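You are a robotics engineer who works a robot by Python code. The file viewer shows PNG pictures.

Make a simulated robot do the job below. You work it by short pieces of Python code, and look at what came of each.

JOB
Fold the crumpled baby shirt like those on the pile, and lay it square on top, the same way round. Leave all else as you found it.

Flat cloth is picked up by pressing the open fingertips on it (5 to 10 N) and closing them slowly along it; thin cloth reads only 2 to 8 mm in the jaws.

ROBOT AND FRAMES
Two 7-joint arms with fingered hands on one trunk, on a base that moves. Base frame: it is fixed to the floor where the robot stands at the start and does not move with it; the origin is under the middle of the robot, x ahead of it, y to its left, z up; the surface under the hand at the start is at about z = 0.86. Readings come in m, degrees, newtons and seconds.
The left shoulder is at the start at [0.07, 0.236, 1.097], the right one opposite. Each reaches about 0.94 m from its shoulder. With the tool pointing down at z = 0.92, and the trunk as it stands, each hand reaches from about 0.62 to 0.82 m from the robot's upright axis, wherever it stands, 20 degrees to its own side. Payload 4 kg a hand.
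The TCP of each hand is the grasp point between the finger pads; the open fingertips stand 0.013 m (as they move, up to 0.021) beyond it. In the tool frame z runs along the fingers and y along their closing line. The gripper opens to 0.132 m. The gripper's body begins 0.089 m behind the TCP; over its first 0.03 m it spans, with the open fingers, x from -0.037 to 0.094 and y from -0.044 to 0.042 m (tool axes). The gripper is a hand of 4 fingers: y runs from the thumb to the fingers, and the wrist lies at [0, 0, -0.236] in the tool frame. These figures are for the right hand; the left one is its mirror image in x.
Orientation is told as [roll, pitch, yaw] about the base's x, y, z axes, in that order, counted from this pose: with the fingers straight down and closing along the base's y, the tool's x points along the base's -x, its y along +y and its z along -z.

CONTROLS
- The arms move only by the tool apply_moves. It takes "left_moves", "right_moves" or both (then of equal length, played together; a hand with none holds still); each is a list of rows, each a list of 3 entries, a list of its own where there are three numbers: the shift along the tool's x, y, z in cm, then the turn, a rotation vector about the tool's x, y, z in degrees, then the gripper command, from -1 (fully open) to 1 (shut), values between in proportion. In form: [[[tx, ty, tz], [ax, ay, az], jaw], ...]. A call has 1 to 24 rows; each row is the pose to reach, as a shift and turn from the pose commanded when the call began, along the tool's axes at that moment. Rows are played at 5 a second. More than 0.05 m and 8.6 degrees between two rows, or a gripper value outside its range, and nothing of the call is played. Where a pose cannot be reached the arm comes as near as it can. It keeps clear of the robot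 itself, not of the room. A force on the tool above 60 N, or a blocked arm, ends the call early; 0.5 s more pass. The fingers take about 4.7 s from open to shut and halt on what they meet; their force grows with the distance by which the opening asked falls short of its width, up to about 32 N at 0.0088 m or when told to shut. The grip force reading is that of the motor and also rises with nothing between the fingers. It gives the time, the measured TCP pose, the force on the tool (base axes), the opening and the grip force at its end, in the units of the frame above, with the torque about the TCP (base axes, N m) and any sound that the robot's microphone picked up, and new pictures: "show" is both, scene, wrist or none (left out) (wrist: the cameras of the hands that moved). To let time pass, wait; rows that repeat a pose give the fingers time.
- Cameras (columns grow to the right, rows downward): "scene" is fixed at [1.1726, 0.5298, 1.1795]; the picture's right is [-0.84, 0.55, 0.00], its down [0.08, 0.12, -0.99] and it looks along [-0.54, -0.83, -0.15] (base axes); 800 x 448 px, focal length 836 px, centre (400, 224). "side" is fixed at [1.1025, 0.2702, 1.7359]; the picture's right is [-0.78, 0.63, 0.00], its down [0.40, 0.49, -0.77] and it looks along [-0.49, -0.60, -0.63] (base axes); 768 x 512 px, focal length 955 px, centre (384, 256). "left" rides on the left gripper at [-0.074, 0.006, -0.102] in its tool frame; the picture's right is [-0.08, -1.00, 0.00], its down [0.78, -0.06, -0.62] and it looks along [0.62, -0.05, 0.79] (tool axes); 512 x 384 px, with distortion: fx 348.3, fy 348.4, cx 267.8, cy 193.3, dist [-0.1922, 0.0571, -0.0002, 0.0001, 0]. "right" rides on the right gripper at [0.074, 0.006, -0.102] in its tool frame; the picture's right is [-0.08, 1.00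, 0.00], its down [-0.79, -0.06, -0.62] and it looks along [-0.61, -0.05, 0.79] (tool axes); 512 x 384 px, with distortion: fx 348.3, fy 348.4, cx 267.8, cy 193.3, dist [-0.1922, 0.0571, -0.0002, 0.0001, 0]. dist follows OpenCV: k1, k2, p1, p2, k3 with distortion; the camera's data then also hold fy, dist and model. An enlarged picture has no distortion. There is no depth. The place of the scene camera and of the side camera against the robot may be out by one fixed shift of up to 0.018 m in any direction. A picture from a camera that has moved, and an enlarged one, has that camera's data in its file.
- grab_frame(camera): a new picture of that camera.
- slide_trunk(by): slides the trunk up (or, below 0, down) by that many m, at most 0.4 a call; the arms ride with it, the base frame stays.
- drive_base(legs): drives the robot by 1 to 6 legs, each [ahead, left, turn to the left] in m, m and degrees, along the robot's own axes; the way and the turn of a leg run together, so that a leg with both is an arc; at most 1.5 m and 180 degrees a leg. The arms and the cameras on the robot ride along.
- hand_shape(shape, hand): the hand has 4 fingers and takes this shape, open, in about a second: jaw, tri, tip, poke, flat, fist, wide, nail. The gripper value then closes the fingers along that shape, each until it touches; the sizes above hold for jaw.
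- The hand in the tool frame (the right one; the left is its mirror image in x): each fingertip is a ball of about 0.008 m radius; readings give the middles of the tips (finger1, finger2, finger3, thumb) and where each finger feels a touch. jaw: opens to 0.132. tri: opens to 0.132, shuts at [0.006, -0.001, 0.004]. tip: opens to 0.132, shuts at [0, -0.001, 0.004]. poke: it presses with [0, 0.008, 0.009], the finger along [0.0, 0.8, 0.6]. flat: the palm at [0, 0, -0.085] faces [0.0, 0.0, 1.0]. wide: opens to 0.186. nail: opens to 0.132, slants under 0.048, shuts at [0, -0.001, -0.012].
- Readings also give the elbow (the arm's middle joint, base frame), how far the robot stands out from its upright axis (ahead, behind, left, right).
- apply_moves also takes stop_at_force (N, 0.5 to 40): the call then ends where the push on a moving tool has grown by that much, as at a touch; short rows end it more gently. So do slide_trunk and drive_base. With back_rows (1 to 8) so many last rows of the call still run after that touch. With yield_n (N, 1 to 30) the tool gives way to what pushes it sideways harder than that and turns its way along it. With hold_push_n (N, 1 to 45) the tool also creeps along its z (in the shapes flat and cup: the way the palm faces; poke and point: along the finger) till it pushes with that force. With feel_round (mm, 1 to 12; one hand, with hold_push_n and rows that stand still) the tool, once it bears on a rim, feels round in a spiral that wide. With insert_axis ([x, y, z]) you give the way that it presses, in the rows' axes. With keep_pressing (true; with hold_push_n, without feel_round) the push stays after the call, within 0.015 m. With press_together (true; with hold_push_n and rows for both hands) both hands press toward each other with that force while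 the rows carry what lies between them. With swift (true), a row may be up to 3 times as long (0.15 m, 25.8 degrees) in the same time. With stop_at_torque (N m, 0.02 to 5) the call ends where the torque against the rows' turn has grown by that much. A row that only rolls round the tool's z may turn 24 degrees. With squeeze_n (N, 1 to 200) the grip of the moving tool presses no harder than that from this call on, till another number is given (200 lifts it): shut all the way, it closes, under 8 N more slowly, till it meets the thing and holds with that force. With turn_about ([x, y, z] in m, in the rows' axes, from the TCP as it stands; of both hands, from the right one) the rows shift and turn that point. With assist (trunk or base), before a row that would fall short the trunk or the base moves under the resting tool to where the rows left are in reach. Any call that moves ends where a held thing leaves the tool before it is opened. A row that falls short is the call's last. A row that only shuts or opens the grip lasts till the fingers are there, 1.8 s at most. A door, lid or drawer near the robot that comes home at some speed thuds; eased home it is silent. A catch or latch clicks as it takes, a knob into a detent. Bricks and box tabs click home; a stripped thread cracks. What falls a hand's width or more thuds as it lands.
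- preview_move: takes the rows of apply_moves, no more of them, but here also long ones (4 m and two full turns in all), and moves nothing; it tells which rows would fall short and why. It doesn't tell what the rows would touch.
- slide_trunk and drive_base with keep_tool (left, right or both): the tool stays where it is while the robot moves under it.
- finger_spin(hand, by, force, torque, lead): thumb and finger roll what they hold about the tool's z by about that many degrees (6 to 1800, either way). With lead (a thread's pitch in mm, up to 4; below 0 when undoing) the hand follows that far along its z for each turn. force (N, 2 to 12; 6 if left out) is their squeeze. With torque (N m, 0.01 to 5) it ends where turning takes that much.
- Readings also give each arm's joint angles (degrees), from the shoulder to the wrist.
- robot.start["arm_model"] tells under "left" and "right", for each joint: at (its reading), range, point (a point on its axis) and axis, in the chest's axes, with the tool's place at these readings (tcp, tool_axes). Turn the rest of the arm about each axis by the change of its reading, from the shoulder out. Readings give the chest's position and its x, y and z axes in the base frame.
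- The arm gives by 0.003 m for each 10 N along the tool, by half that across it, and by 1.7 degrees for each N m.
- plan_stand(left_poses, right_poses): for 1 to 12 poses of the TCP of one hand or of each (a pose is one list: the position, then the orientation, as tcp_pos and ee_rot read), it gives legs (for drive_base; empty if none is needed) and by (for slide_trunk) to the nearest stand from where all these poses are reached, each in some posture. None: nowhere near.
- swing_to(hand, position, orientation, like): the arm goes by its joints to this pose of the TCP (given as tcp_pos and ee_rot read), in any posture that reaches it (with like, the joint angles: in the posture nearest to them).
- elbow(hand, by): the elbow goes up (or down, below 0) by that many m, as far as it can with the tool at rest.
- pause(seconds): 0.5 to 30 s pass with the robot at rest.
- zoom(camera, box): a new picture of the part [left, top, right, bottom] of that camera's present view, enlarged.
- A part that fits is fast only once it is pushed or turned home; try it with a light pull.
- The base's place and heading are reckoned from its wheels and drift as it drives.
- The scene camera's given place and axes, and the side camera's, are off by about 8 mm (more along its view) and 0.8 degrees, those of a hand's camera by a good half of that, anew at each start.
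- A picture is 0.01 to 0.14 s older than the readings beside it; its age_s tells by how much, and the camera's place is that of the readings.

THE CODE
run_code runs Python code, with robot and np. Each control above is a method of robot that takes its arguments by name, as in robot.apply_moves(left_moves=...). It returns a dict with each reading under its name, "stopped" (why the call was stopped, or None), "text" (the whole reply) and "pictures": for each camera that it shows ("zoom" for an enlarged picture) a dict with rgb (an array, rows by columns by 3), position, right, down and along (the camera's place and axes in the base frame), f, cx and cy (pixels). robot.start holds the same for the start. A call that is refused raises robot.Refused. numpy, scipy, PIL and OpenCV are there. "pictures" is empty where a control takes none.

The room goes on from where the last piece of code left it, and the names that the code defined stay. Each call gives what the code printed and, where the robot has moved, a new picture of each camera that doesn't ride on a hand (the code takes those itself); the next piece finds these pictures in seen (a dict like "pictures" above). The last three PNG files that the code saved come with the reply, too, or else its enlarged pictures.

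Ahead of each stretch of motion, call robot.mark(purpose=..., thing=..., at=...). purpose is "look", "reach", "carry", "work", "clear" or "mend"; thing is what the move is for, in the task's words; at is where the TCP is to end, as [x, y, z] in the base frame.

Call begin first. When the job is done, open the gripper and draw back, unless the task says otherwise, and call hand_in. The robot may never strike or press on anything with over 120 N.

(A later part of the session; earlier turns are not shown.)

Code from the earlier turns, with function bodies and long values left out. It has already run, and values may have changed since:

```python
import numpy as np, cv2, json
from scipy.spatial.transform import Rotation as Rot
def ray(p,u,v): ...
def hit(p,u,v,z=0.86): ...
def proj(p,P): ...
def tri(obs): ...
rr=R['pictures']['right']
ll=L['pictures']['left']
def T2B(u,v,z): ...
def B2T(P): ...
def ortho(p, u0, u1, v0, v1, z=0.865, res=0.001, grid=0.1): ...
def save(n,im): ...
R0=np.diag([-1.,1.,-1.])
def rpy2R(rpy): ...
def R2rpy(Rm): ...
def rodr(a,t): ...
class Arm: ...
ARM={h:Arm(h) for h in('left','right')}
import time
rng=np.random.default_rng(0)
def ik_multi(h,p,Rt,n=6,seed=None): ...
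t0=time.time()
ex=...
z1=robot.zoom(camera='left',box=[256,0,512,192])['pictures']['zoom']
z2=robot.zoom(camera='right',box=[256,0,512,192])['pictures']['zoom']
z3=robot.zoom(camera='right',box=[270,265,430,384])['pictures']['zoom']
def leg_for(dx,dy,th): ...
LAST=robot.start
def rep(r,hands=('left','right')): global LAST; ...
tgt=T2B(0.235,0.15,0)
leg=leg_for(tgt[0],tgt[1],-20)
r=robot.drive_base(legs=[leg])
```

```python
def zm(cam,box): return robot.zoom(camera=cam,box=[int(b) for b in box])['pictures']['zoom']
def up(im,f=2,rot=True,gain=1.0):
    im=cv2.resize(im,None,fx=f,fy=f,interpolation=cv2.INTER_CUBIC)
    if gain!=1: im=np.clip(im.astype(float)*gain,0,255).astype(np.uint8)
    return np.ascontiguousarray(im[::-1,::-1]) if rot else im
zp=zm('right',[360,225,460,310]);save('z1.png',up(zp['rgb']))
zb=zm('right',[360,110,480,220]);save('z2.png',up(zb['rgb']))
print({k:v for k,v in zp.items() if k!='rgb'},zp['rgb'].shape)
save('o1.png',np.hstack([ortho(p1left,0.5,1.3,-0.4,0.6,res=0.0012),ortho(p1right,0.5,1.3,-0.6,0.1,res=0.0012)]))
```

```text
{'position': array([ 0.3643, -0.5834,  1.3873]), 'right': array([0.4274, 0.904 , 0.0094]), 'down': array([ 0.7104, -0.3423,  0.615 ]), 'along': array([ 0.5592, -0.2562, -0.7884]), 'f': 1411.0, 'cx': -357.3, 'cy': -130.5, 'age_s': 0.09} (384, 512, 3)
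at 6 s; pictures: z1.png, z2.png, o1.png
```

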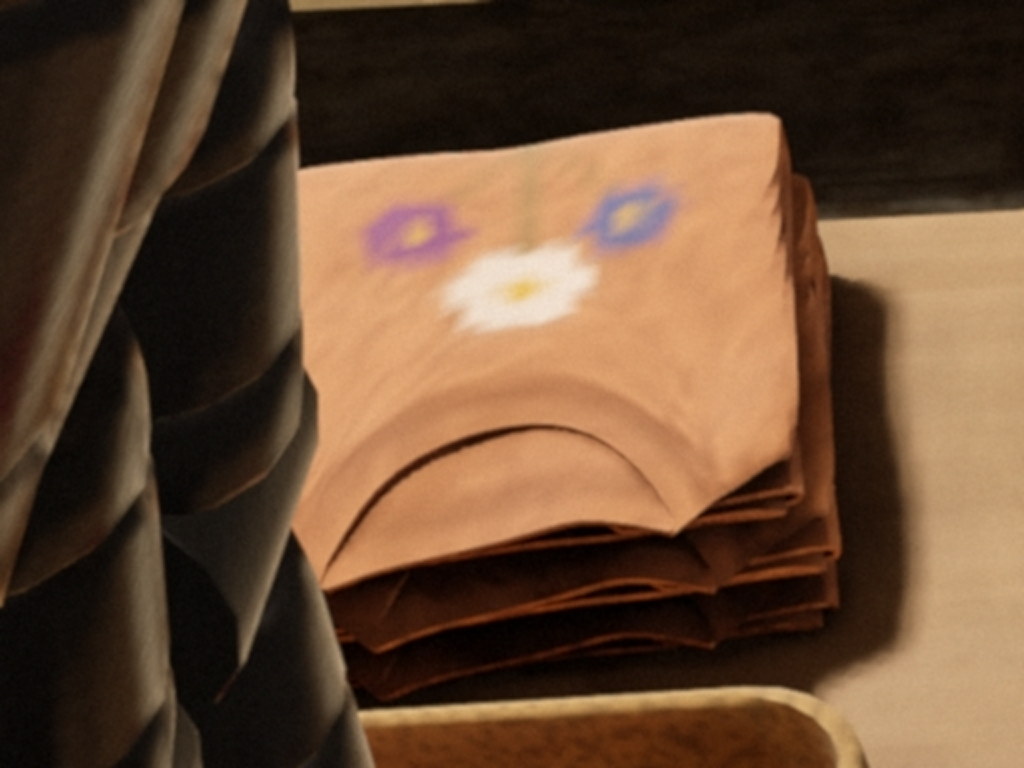

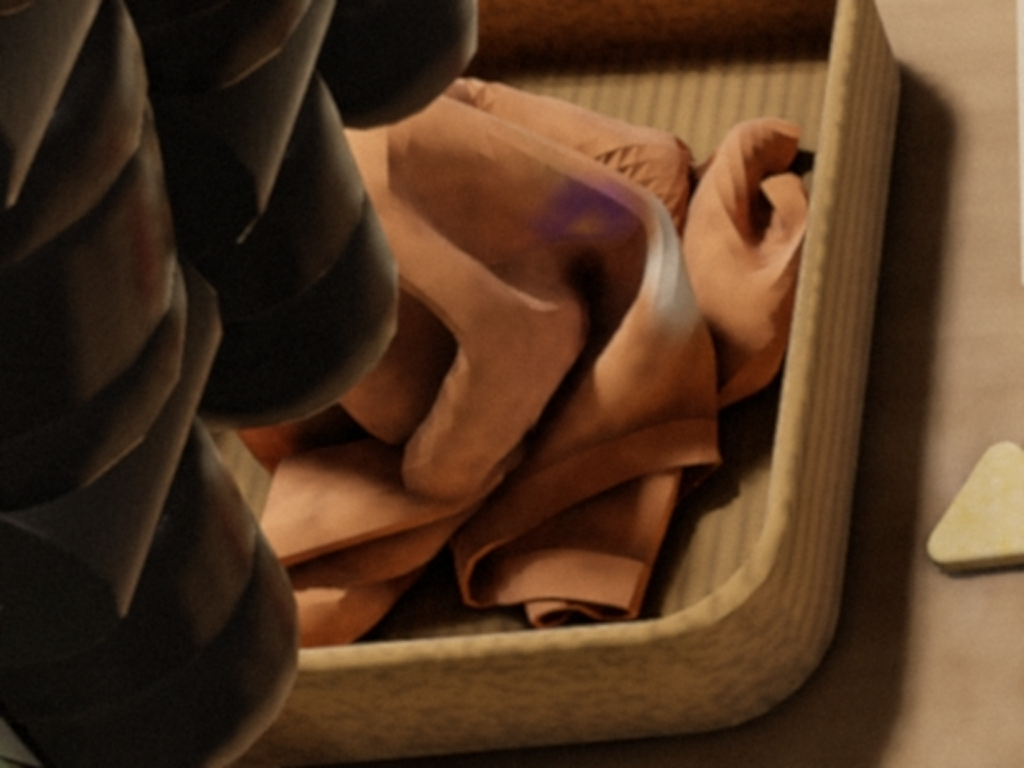

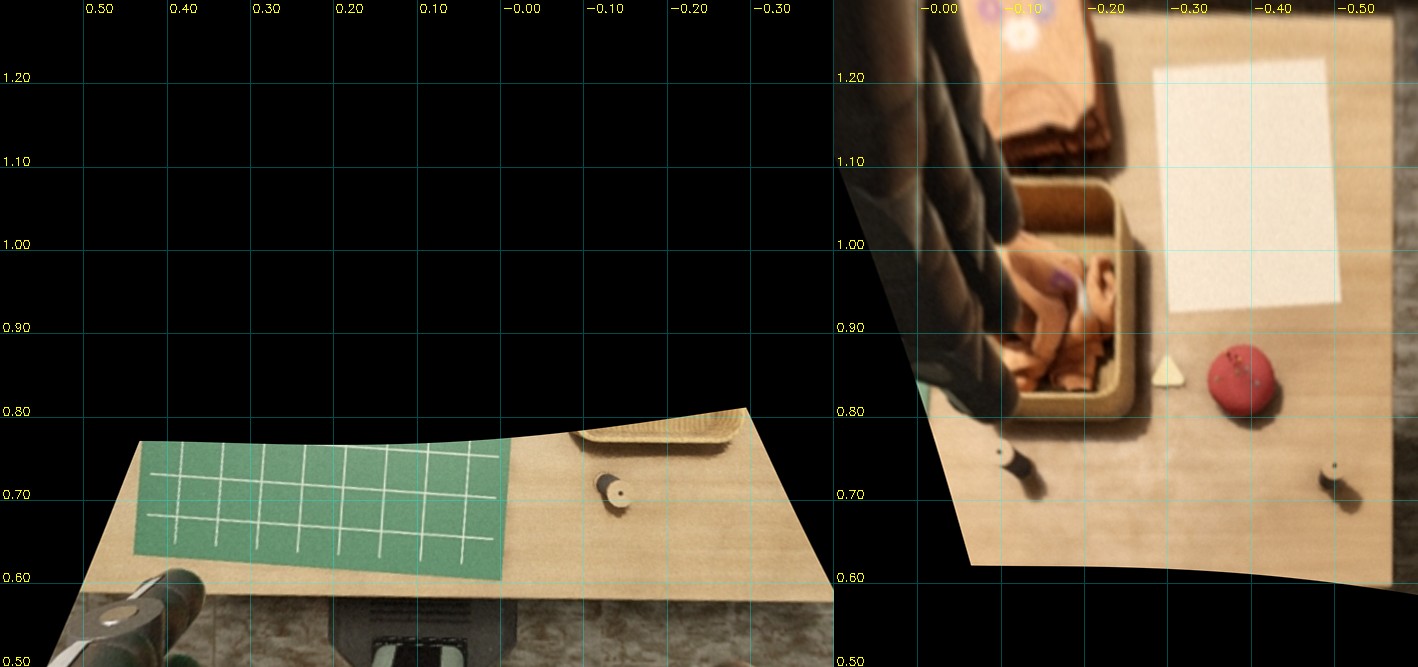

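```python
RT=Rot.from_euler('z',-20,degrees=True).as_matrix()   # table -> base
def HR(h,tilt=0,yaw=0,roll=0):
    """hand orientation in base frame. yaw about vertical (table frame, 0: camera on robot's side, thumb outward);
    tilt: fingers lean forward (+u); roll: fingers lean to +v"""
    Rb=R0 if h=='right' else Rot.from_euler('z',180,degrees=True).as_matrix()@R0
    return RT@Rot.from_euler('x',roll,degrees=True).as_matrix()@Rot.from_euler('y',-tilt,degrees=True).as_matrix()@Rot.from_euler('z',yaw,degrees=True).as_matrix()@Rb
def chest(r=None):
    r=r or LAST; return np.array(r['chest position']),np.array(r['chest axes']).T
def toC(p,Rm,r=None):
    c,A=chest(r); return A.T@(p-c),A.T@Rm
def family(h,p,Rm,n=60):
    pc,Rc=toC(p,Rm);a=ARM[h];out=[]
    for _ in range(n):
        q=a.rng[:,0]+rng.random(7)*(a.rng[:,1]-a.rng[:,0])
        q,ep,er=a.ik(pc,Rc,q,it=40,center=0,marg=1)
        if ep<0.002 and er<1:
            P=a.fk(q,True)[2];mg=np.min(np.minimum(q-a.rng[:,0],a.rng[:,1]-q));out.append((P[3][2],q,P[3],mg))
    out.sort(key=lambda x:x[0]);return out
for tilt in (0,20):
    print('tilt',tilt)
    f=family('right',T2B(0.82,0.0,0.87),HR('right',tilt),n=80)
    for z,q,e,mg in f[::max(1,len(f)//14)]: print(np.round(q),np.round(e,2),round(mg))
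```

```text
tilt 0
[  25.   -3.  -13.   83.    8. -108.  -85.] [ 0.24 -0.21 -0.3 ] 7
[  25.   -3.  -13.   82.    9. -108.  -86.] [ 0.24 -0.21 -0.3 ] 7
[  25.   -3.  -14.   82.   12. -108.  -88.] [ 0.24 -0.21 -0.3 ] 7
[  28.    1.  -23.   80.   36. -109. -104.] [ 0.26 -0.23 -0.29] 6
[  28.    1.  -24.   80.   37. -110. -105.] [ 0.26 -0.23 -0.29] 5
[  30.  -15.   15.   75.  -60. -113.  -39.] [ 0.26 -0.15 -0.28] 2
[  34.    4.  -35.   74.   64. -114. -124.] [ 0.28 -0.24 -0.27] 1
[ 71.  21. -83.  67. -83. -16.  43.] [ 0.39 -0.33 -0.1 ] 1
[ 72.  21. -84.  67. -83. -16.  43.] [ 0.39 -0.33 -0.1 ] 1
[ 72.  21. -84.  67. -82. -15.  44.] [ 0.39 -0.33 -0.1 ] 2
[ 72.  21. -85.  67. -82. -15.  44.] [ 0.39 -0.33 -0.1 ] 2
[ 72.  21. -85.  67. -82. -15.  44.] [ 0.39 -0.33 -0.1 ] 2
[ 73.  21. -86.  68. -81. -14.  44.] [ 0.39 -0.33 -0.09] 3
[ 76.  21. -93.  69. -78.  -9.  46.] [ 0.39 -0.33 -0.08] 6
[  81.   21. -101.   71.  -73.   -3.   49.] [ 0.4  -0.33 -0.06] 11
[  90.   18. -119.   74.  -62.    8.   58.] [ 0.41 -0.32 -0.01] 22
[  91.   18. -122.   75.  -60.    9.   59.] [ 0.41 -0.31 -0.01] 24
[  95.   15. -129.   76.  -54.   13.   63.] [ 0.41 -0.3   0.01] 18
[ 101.   10. -144.   79.  -40.   20.   72.] [ 0.41 -0.27  0.05] 3
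[ 102.    8. -146.   80.  -38.   21.   74.] [ 0.41 -0.27  0.05] 1
[ 102.    8. -146.   80.  -38.   21.   74.] [ 0.41 -0.27  0.05] 1
tilt 20
[ 13.   2. -15.  99.  -3. -91. -73.] [ 0.17 -0.24 -0.33] 24
[ 13.   2. -16.  99.   0. -91. -75.] [ 0.17 -0.24 -0.33] 24
[ 13.   2. -18.  99.   9. -92. -82.] [ 0.17 -0.24 -0.33] 23
[ 13.   0. -10.  98. -23. -92. -58.] [ 0.18 -0.23 -0.33] 23
[ 13.   3. -20.  99.  18. -92. -89.] [ 0.18 -0.24 -0.33] 23
[ 15.  -1.  -5.  96. -45. -92. -41.] [ 0.19 -0.22 -0.33] 22
[ 21.  -3.   1.  89. -81. -93. -10.] [ 0.22 -0.21 -0.31] 3
[ 21.  -4.   1.  89. -82. -93.  -9.] [ 0.22 -0.21 -0.31] 2
[  23.    2.  -33.   89.   82.  -93. -140.] [ 0.23 -0.23 -0.31] 2
[ 50.  29. -58.  90. -81. -49.  41.] [ 0.32 -0.38 -0.19] 3
[ 50.  29. -59.  90. -81. -49.  41.] [ 0.32 -0.38 -0.19] 3
[ 51.  29. -61.  90. -80. -48.  42.] [ 0.32 -0.38 -0.18] 4
[ 59.  31. -73.  91. -75. -42.  46.] [ 0.34 -0.39 -0.15] 9
[ 63.  32. -80.  92. -72. -38.  49.] [ 0.35 -0.39 -0.13] 12
[  81.   30. -107.   94.  -59.  -26.   59.] [ 0.38 -0.38 -0.05] 25
[ 101.   18. -138.   97.  -39.  -14.   75.] [ 0.4  -0.32  0.04] 9
at 6 s; pictures: none, as the robot has not moved
```

```python
from scipy.interpolate import PchipInterpolator, CubicSpline
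def HR(h,tilt=0,yaw=0,roll=0):
    """yaw 0: hand camera on the far side, thumb inward; tilt: fingers lean to +u; roll: fingers lean to +v; yaw is applied first"""
    Rb=R0 if h=='left' else Rot.from_euler('z',180,degrees=True).as_matrix()@R0
    return RT@Rot.from_euler('x',roll,degrees=True).as_matrix()@Rot.from_euler('y',-tilt,degrees=True).as_matrix()@Rot.from_euler('z',yaw,degrees=True).as_matrix()@Rb
JAW={'left':-1.0,'right':-1.0}
def jaw_of(w): return float(np.clip(1-2*w/0.132,-1,1))
def pose(h,r=None):
    r=r or LAST; return np.array(r[h+'_tcp_pos'],float),rpy2R(r[h+'_ee_rot'])
def W(u,v,z,Rm=None,jaw=None): return (T2B(u,v,z),Rm,jaw)
def build(paths,step=0.03,ang=7.0,start=None,n=None,ease=True):
    """paths: hand -> list of (p,R,jaw) with equal counts. Returns hand -> list of absolute (p,R,jaw)"""
    K={}
    for h,w in paths.items():
        p,Rm=(start or {}).get(h) or pose(h);j=JAW[h];k=[(p,Rm,j)]
        for a,b,c in w:
            p=p if a is None else np.array(a);Rm=Rm if b is None else b;j=j if c is None else c;k.append((p,Rm,j))
        K[h]=k
    m=len(next(iter(K.values())))
    d=[max(max(np.linalg.norm(k[i+1][0]-k[i][0])/step,np.degrees(Rot.from_matrix(k[i][1].T@k[i+1][1]).magnitude())/ang,0.3) for k in K.values()) for i in range(m-1)]
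    s=np.r_[0,np.cumsum(d)];N=n or max(1,int(np.ceil(s[-1]*(1.15 if ease else 1))))
    while True:
        t=np.arange(1,N+1)/N
        if ease and N>=4:
            tt=np.linspace(0,1,400);a=min(0.3,2.0/N);vel=np.clip(np.minimum(tt,1-tt)/a,0,1)*0.8+0.2;c=np.cumsum(vel);c=(c-c[0])/(c[-1]-c[0]);t=np.interp(t,tt,c)
        out={};ok=True
        for h,k in K.items():
            P=PchipInterpolator(s,np.array([B2T(x[0]) for x in k]))(t*s[-1]);P=np.array([T2B(*x) for x in P])
            J=np.interp(t*s[-1],s,[x[2] for x in k])
            Rs=[]
            for x in t*s[-1]:
                i=min(np.searchsorted(s,x,side='right')-1,m-2);f=(x-s[i])/(s[i+1]-s[i])
                Rs.append(k[i][1]@Rot.from_rotvec(f*Rot.from_matrix(k[i][1].T@k[i+1][1]).as_rotvec()).as_matrix())
            out[h]=list(zip(P,Rs,J));pp,RR=k[0][:2]
            for p,Rm,_ in out[h]:
                if np.linalg.norm(p-pp)>0.048 or np.degrees(Rot.from_matrix(RR.T@Rm).magnitude())>8.3: ok=False
                pp,RR=p,Rm
        if ok: return out
        N+=1
def rows_of(seq,p0,R0_):
    return [[[float(x) for x in 100*R0_.T@(p-p0)],[float(x) for x in np.degrees(Rot.from_matrix(R0_.T@Rm).as_rotvec())],float(np.clip(j,-1,1))] for p,Rm,j in seq]
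CMD={}
def cur(h):
    p,Rm=pose(h)
    if h in CMD and np.linalg.norm(CMD[h][0]-p)<0.012 and np.linalg.norm(LAST[h+'_contact_force'])>3: return CMD[h]
    return p,Rm
def play(seqs,quiet=False,**kw):
    N=len(next(iter(seqs.values())));nc=int(np.ceil(N/24));sz=int(np.ceil(N/nc));base={h:cur(h) for h in seqs}
    for i in range(0,N,sz):
        args={h+'_moves':rows_of(s[i:i+sz],*base[h]) for h,s in seqs.items()}
        r=robot.apply_moves(**args,**kw);globals()['LAST']=r
        for h,s in seqs.items():
            e=s[i:i+sz][-1];base[h]=e[:2];JAW[h]=float(e[2]);CMD[h]=e[:2]
        if r['stopped']:
            for h in seqs: CMD.pop(h,None)
            break
    if not quiet: rep(r,tuple(seqs))
    extra=[l for l in r['text'].split('\n') if not l.startswith(('t:','left_','right_','trunk travel','robot x','stands out','chest '))]
    if extra: print('  >>',extra)
    return r
def go(step=0.035,ang=7.0,n=None,kw=None,**paths):
    return play(build(paths,step,ang,{h:cur(h) for h in paths},n),**(kw or {}))
def pre(**paths):
    args={h+'_moves':rows_of([(p,Rm,0) for p,Rm,_ in w],*pose(h)) for h,w in paths.items()}
    t=robot.preview_move(**args)['text'];print('preview:',t)
def mark(purpose,thing,u,v,z): robot.mark(purpose=purpose,thing=thing,at=[float(x) for x in T2B(u,v,z)])
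def cam(n): return robot.grab_frame(camera=n)['pictures'][n]
wl=[W(0.85,0.27,1.17,HR('left',30))]
pre(left=wl)
f=family('right',T2B(0.97,-0.17,1.125),HR('right',42),n=60)
for z,q,e,mg in f[::max(1,len(f)//10)]: print(np.round(q),np.round(e,2),round(mg))
f=family('right',T2B(0.82,-0.22,0.88),HR('right',10),n=60);print()
for z,q,e,mg in f[::max(1,len(f)//10)]: print(np.round(q),np.round(e,2),round(mg))
```

```text
preview: every row is in reach
left fingertips at the last pose, as now bent (base frame): [[0.939, 0.027, 1.176], [0.92, 0.034, 1.165], [0.901, 0.041, 1.153], [0.868, -0.107, 1.166]]
[ 39.  -2.  14.  96. -10. -93.  85.] [ 0.31 -0.23 -0.25] 21
[ 41.   2.   1.  93.  46. -94.  43.] [ 0.32 -0.25 -0.24] 21
[  62.   41.  -36.   86.  -79.  -44. -164.] [ 0.32 -0.45 -0.1 ] 5
[  77.   49.  -63.   89.  -69.  -31. -156.] [ 0.31 -0.48 -0.04] 15
[ -61.  135.   52.   93.  -42.  -11. -134.] [ 0.31 -0.46  0.11] 5
[ 125.   41. -140.   94.  -35.   -8. -129.] [ 0.31 -0.44  0.14] 7
[ 128.   38. -146.   95.  -32.   -7. -126.] [ 0.31 -0.43  0.16] 1
[124. -21. 137.  94.  41. -10. -72.] [ 0.35 -0.13  0.17] 2
[ -49.  146.   28.   95.  -27.   -5. -122.] [ 0.31 -0.41  0.17] 1
[ -49.  146.   28.   95.  -27.   -5. -122.] [ 0.31 -0.41  0.17] 1
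[128. -16. 145.  94.  35.  -8. -76.] [ 0.35 -0.15  0.19] 2

[  20.    4.   13.   91.    8. -102.   68.] [ 0.22 -0.27 -0.31] 13
[  20.    4.   12.   91.   11. -102.   66.] [ 0.22 -0.27 -0.31] 13
[  23.   -1.   26.   89.  -30. -102.   94.] [ 0.23 -0.24 -0.31] 13
[  24.   13.   -5.   85.   60. -106.   32.] [ 0.23 -0.31 -0.3 ] 9
[  29.   18.  -16.   78.   83. -112.   17.] [ 0.25 -0.33 -0.28] 1
[  51.   47.  -50.   79.  -83.  -30. -163.] [ 0.28 -0.47 -0.14] 1
[  91.   50. -118.   86.  -55.   -3. -144.] [ 0.31 -0.48 -0.01] 28
[ 105.   41. -145.   88.  -38.    5. -133.] [ 0.34 -0.45  0.05] 2
[ 106.   41. -146.   88.  -38.    6. -132.] [ 0.34 -0.45  0.05] 1
[105.  -8. 145.  89.  36.   6. -82.] [ 0.41 -0.2   0.07] 2
at 6 s; pictures: scene, side
```

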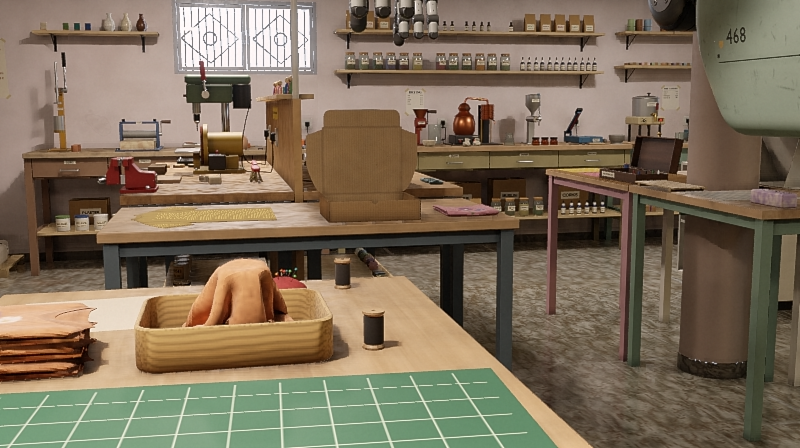

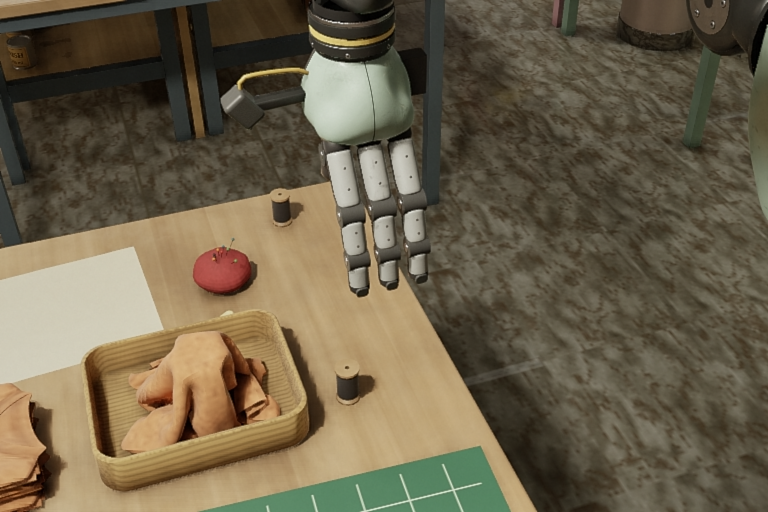

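```python
mark('reach','crumpled baby shirt',0.85,0.27,1.17)
go(left=wl,step=0.04)
mark('reach','crumpled baby shirt',0.96,-0.17,1.125)
r=robot.swing_to(hand='right',position=[float(x) for x in T2B(0.96,-0.17,1.125)],orientation=[float(x) for x in R2rpy(HR('right',42))],like=[100,48,-100,91,-52,-18,-143]);rep(r)
p2l=cam('left');p2r=cam('right')
save('left.png',up(p2l['rgb'],rot=False));save('right.png',up(p2r['rgb'],rot=False))
```

```text
t 8.2 stopped None base [0.2674, 0.0607, -20.6] chest z 1.3253
  left uvz [0.8504 0.2719 1.1695] rpyT [ -0.3 -29.7   0.1] F [0.5, -0.5, 0.4] open 0.132 gf 0.1 q [ 134.   25. -126.  110.  -58.    2.  -98.]
  >> ["left joints allow a turn about the tool's z of: [80.0, -270.0]"]
t 12.9 stopped None base [0.2674, 0.0607, -20.6] chest z 1.3251
  left uvz [0.8508 0.2726 1.1696] rpyT [ -0.2 -29.7   0.1] F [0.4, -0.5, 0.4] open 0.132 gf 0.0 q [ 134.   25. -126.  111.  -58.    2.  -98.]
  right uvz [ 0.9622 -0.1705  1.124 ] rpyT [   0.    41.9 -179.8] F [0.1, -0.3, -0.3] open 0.132 gf 0.1 q [ 102.   53. -100.   95.  -56.  -20. -143.]
at 13 s; pictures: scene, side, left.png, right.png
```

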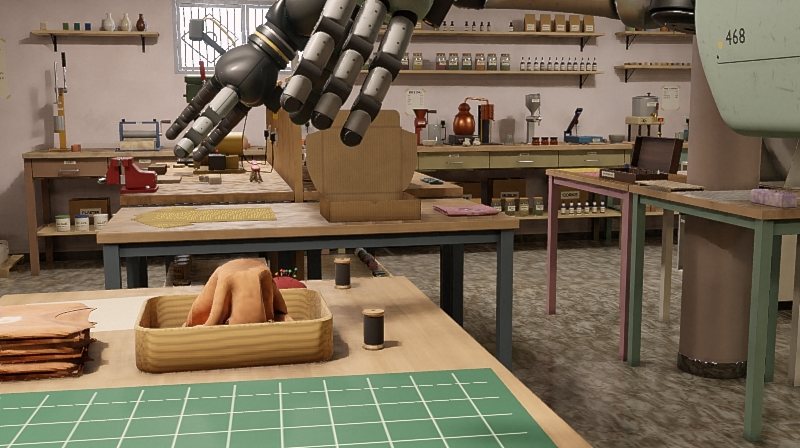

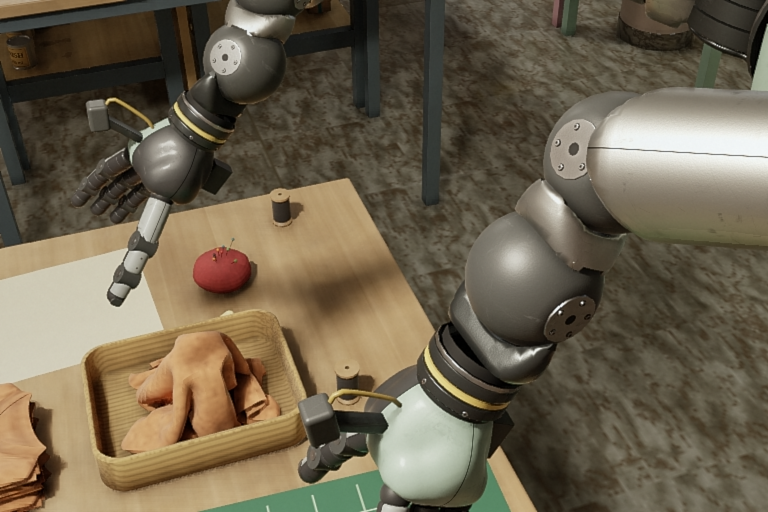

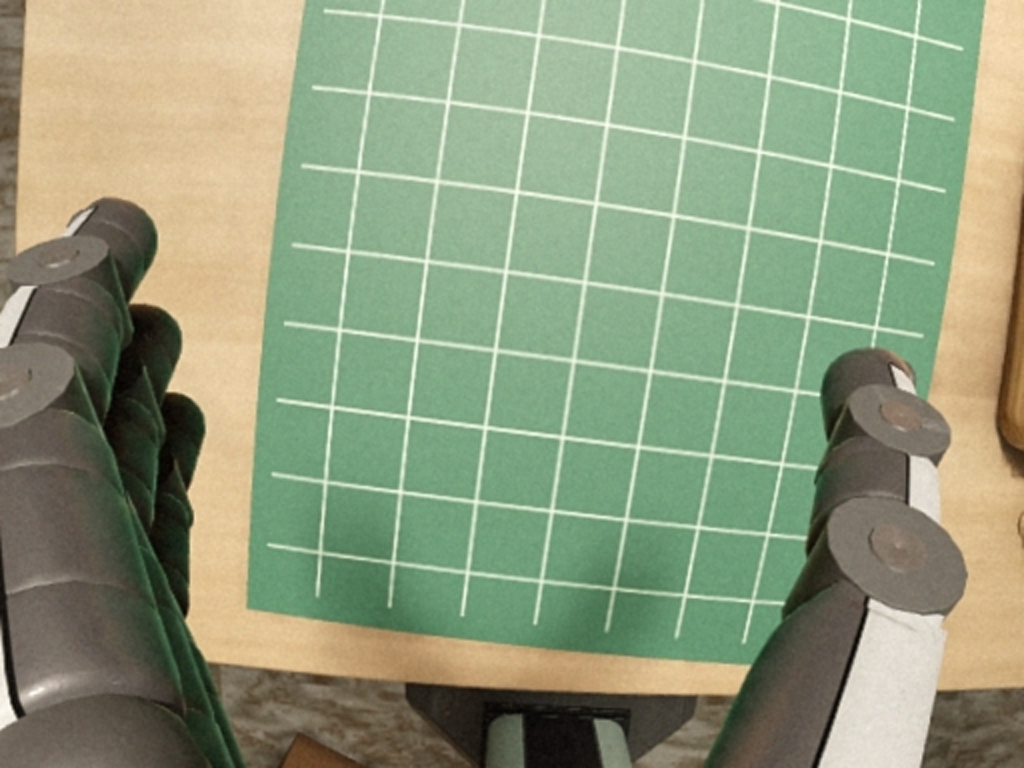

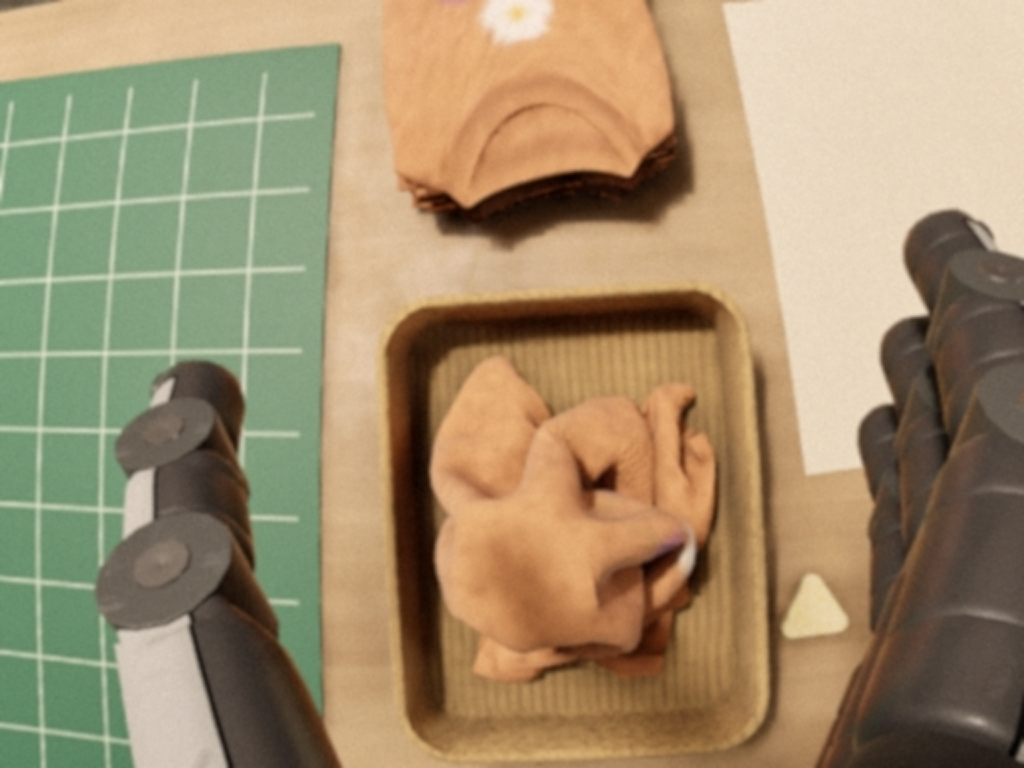

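```python
zp2=zm('right',[180,0,350,128]);save('z1.png',up(zp2['rgb'],rot=False,gain=1.2))
zb2=zm('right',[170,170,400,343]);save('z2.png',up(zb2['rgb'],rot=False))
zp3=zm('right',[190,60,345,120]);save('z3.png',up(np.clip(255*(zp3['rgb']/255.)**0.6,0,255).astype(np.uint8),rot=False))
import pickle
pickle.dump(dict(zp=zp,zb=zb,zp2=zp2,zb2=zb2,p2r=p2r,p1right=p1right),open('views.pkl','wb'))
```

```text
at 13 s; pictures: z1.png, z2.png, z3.png
```

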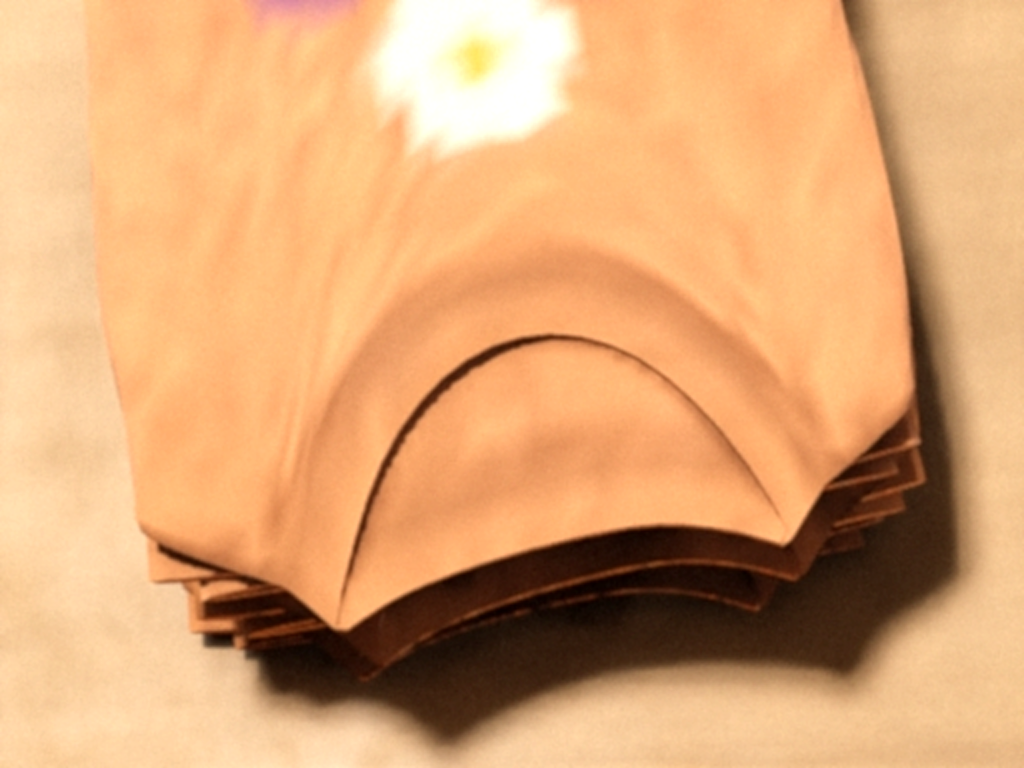

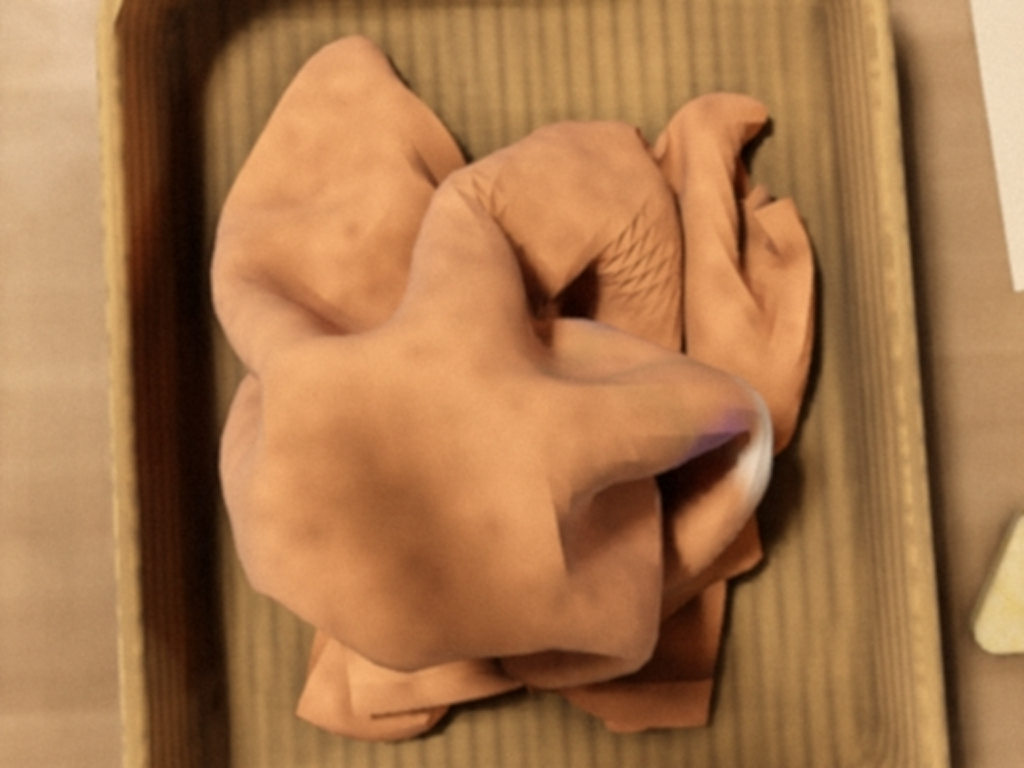

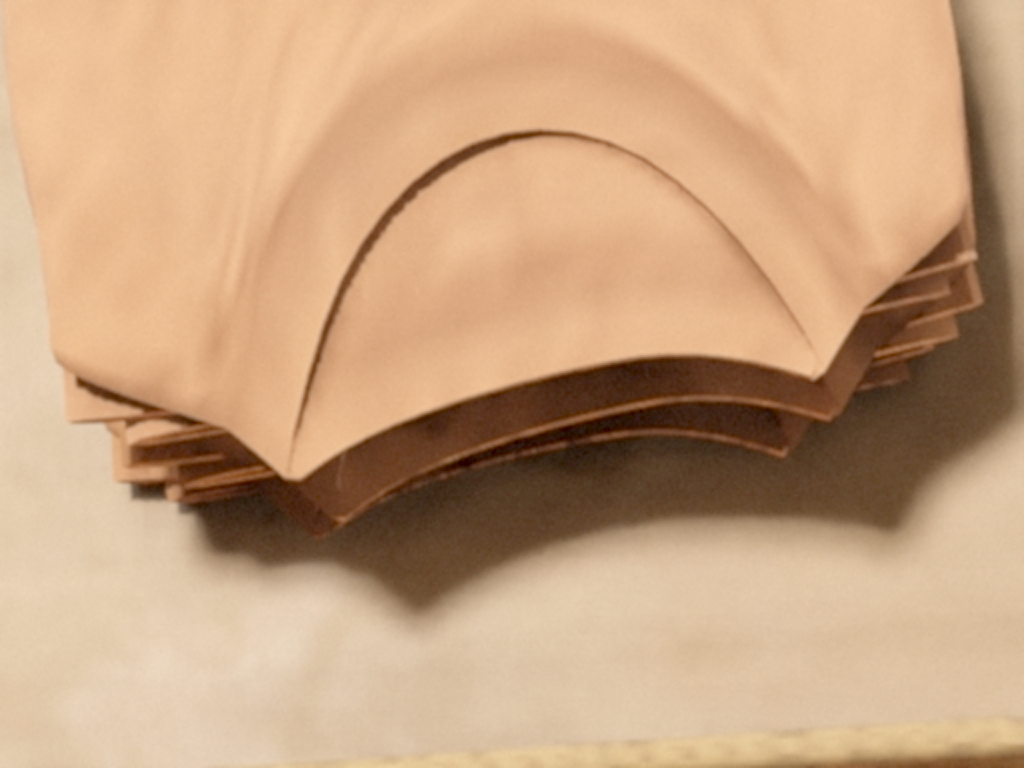

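```python
def rr_(x,y): return ((1023-x)/2-0.25,(767-y)/2-0.25)
def nn_(x,y): return (x/2-0.25,y/2-0.25)
for nm,a,b in (('neckL',(324,590),(341,630)),('neckR',(678,531),(787,545)),('apex',(530,424),(555,335)),('flower',(518,289),(476,60)),('shR',(790,455),(912,395)),('hemR',(802,497),(920,443))):
    X,e=tri([(zp,*rr_(*a)),(zp2,*nn_(*b))]);print(nm,B2T(X),np.round(e,4))
for z in (0.915,0.925):
    print(z,'farR',B2T(hit(zp,*rr_(778,116),z)),'farL',B2T(hit(zp,*rr_(300,168),z)),'shL',B2T(hit(zp2,*nn_(138,522),z)),'sideL',B2T(hit(zp2,*nn_(85,5),z)),'sideR',B2T(hit(zp2,*nn_(842,5),z)))
# crumpled shirt
for nm,a,b in (('collarA',(718,462),(762,568)),('collarB',(638,615),(710,724)),('sleeveR',(797,130),(767,110))):
    X,e=tri([(zb,*rr_(*a)),(zb2,*nn_(*b))]);print(nm,B2T(X),np.round(e,4))
# mat height from two left views
X,e=tri([(p1left,48/2,178/2),(p2l,248/2,608/2)]);print('mat near-left',B2T(X),e)
print('mat far right',B2T(hit(p2r,340/2,44/2,0.865)))
zs=zm('side',[110,310,310,460]);save('z1.png',zs['rgb'])
zs2=zm('scene',[170,240,320,340]);save('z2.png',zs2['rgb'])
save('z3.png',up(zb['rgb'],gain=1.5))
```

```text
neckL [ 1.0594 -0.1332  0.9308] [0.0008 0.0008]
neckR [ 1.07   -0.2127  0.9307] [0.0024 0.0024]
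apex [ 1.1073 -0.1741  0.9362] [0.0016 0.0016]
flower [ 1.1563 -0.1636  0.9393] [0.0023 0.0023]
shR [ 1.0955 -0.236   0.9299] [0.0026 0.0026]
hemR [ 1.0898 -0.2378  0.9218] [0.002 0.002]
0.915 farR [ 1.2649 -0.2115  0.915 ] farL [ 1.254  -0.0802  0.915 ] shL [ 1.0874 -0.0937  0.915 ] sideL [ 1.188  -0.0876  0.915 ] sideR [ 1.1752 -0.2289  0.915 ]
0.925 farR [ 1.2496 -0.216   0.925 ] farL [ 1.239  -0.0875  0.925 ] shL [ 1.0833 -0.0961  0.925 ] sideL [ 1.1809 -0.0903  0.925 ] sideR [ 1.1684 -0.2273  0.925 ]
collarA [ 0.8578 -0.2319  0.8921] [0.0006 0.0006]
collarB [ 0.8193 -0.2169  0.8863] [0.0005 0.0005]
sleeveR [ 0.9669 -0.2402  0.8934] [0.0003 0.0003]
mat near-left [0.6333 0.4455 0.857 ] [0.001683408365807339, 0.0016834083658073657]
mat far right [ 1.1959 -0.0474  0.865 ]
at 13 s; pictures: z1.png, z2.png, z3.png
```

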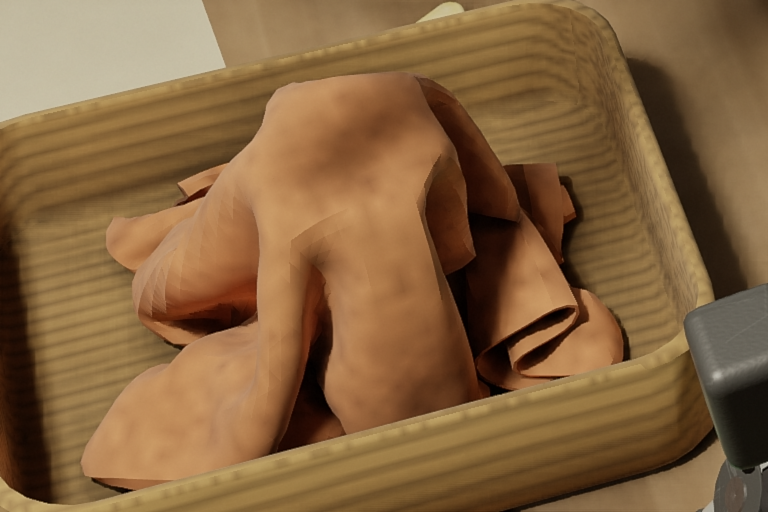

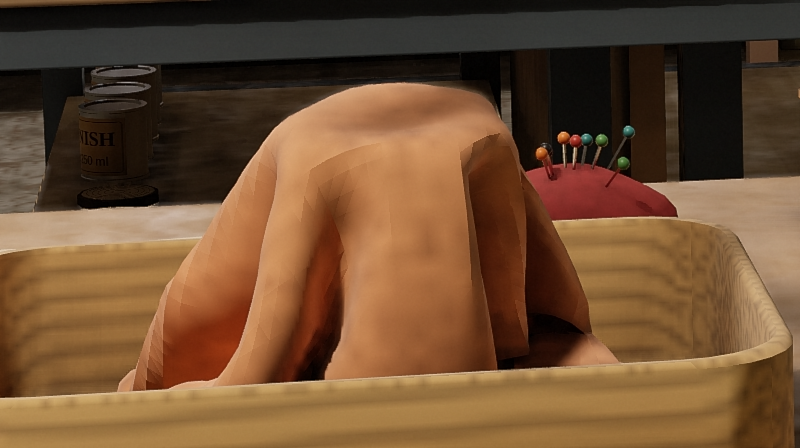

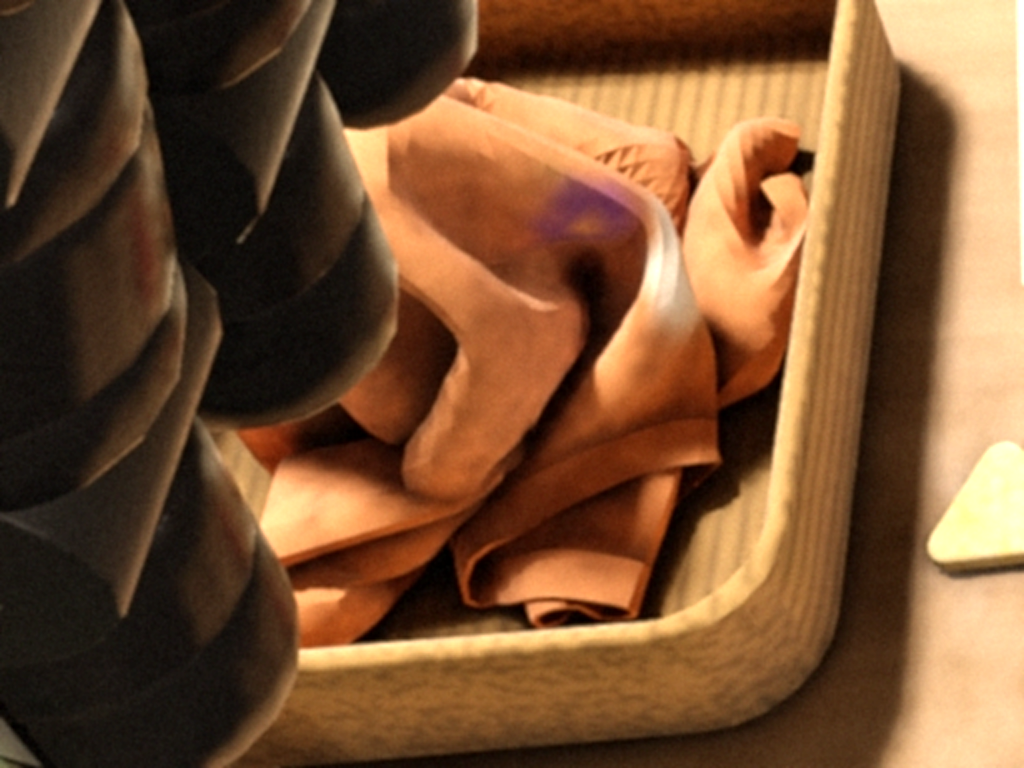

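```python
X,e=tri([(zb2,*nn_(420,500)),(zs,355,135),(zs2,390,110)]);print(B2T(X),e)
X,e=tri([(zb2,*nn_(420,500)),(zs2,390,110)]);print(B2T(X),e)
for z in (0.96,0.975):
    print([B2T(hit(zb2,*nn_(*a),z)) for a in ((222,470),(600,500),(400,335),(400,665),(420,500))])
print('rim',[B2T(hit(p2r,*nn_(*a),0.92)) for a in ((382,350),(408,720),(770,680),(745,320),(560,288),(580,755))])
wr=[W(0.885,-0.148,1.02,HR('right',18),jaw_of(0.095)),W(0.89,-0.148,0.948,HR('right',15),jaw_of(0.09))]
pre(right=wr)
```

```text
[ 0.8858 -0.1573  0.9751] [0.007857211377139772, 0.002580936983000509, 0.00952503933482989]
[ 0.8848 -0.1562  0.9738] [0.00858660541966289, 0.008586605419662885]
[array([ 0.8983, -0.1165,  0.96  ]), array([ 0.8892, -0.1906,  0.96  ]), array([ 0.923 , -0.1532,  0.96  ]), array([ 0.8593, -0.1498,  0.96  ]), array([ 0.8907, -0.1554,  0.96  ])]
[array([ 0.9009, -0.1196,  0.975 ]), array([ 0.8923, -0.1898,  0.975 ]), array([ 0.9244, -0.1544,  0.975 ]), array([ 0.8639, -0.1512,  0.975 ]), array([ 0.8938, -0.1565,  0.975 ])]
rim [array([ 0.9943, -0.0861,  0.92  ]), array([ 0.8125, -0.0887,  0.92  ]), array([ 0.8246, -0.2648,  0.92  ]), array([ 0.9982, -0.2621,  0.92  ]), array([ 1.0188, -0.1743,  0.92  ]), array([ 0.7928, -0.1717,  0.92  ])]
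preview: every row is in reach
right fingertips at the last pose, as now bent (base frame): [[0.781, -0.52, 0.95], [0.76, -0.512, 0.944], [0.739, -0.504, 0.938], [0.811, -0.372, 0.945]]
at 13 s; pictures: scene, side
```

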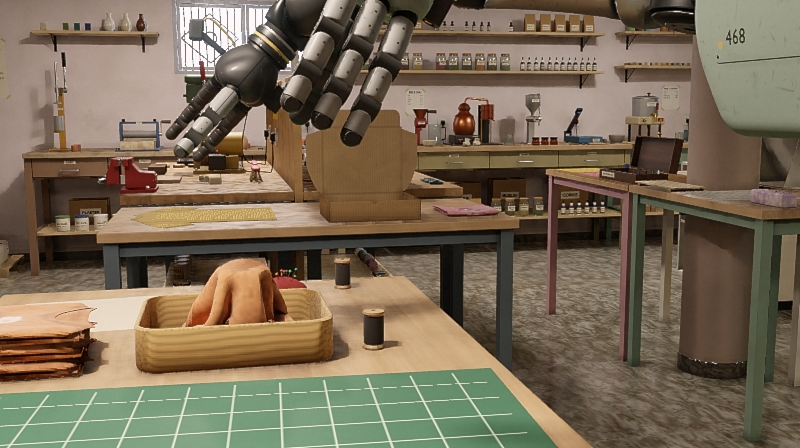

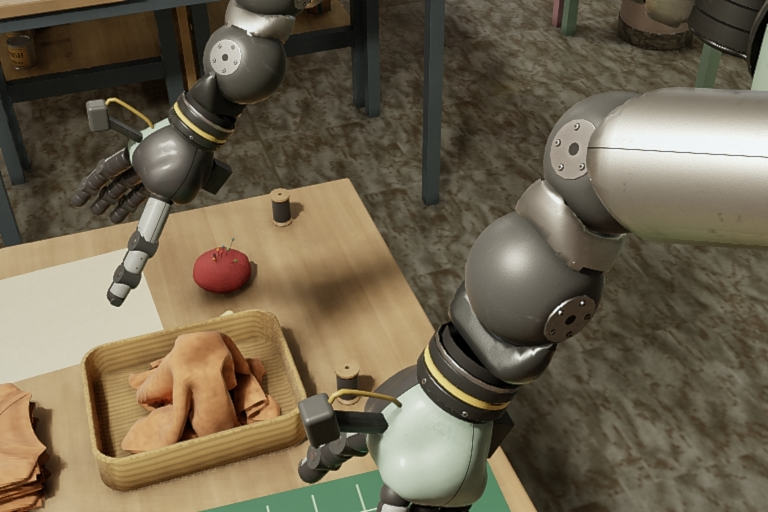

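```python
mark('reach','crumpled baby shirt',0.892,-0.154,0.953)
go(right=[W(0.895,-0.156,1.04,HR('right',22),jaw_of(0.105)),W(0.886,-0.154,0.995,HR('right',15),jaw_of(0.095))],step=0.03)
pa=cam('right')
r=go(right=[W(0.892,-0.154,0.953,HR('right',15))],step=0.012,kw=dict(stop_at_force=5))
pb=cam('right')
save('right.png',np.hstack([up(pa['rgb'],1.5,False),up(pb['rgb'],1.5,False)]))
print(r['right_fingertips'])
```

```text
t 15.3 stopped None base [0.2674, 0.0607, -20.6] chest z 1.3251
  right uvz [ 0.8846 -0.1535  0.9955] rpyT [  0.1  15.3 179.9] F [0.3, 0.3, -0.2] open 0.0945 gf 0.0 q [  95.   44. -103.   86.  -69.   -6. -139.]
  >> ["right joints allow a turn about the tool's z of: [320.0, -50.0]"]
t 17.6 stopped None base [0.2674, 0.0607, -20.6] chest z 1.3251
  right uvz [ 0.891  -0.1536  0.9526] rpyT [  0.   15.  179.9] F [0.3, 0.2, -0.2] open 0.0945 gf 0.1 q [  91.   42. -104.   82.  -65.   -7. -141.]
  >> ["right joints allow a turn about the tool's z of: [320.0, -40.0]"]
[[0.0231, 0.0544, 0.0052], [-0.0001, 0.0552, 0.0052], [-0.0236, 0.0562, 0.005], [-0.0002, -0.0571, 0.0028]]
at 18 s; pictures: scene, side, right.png
```

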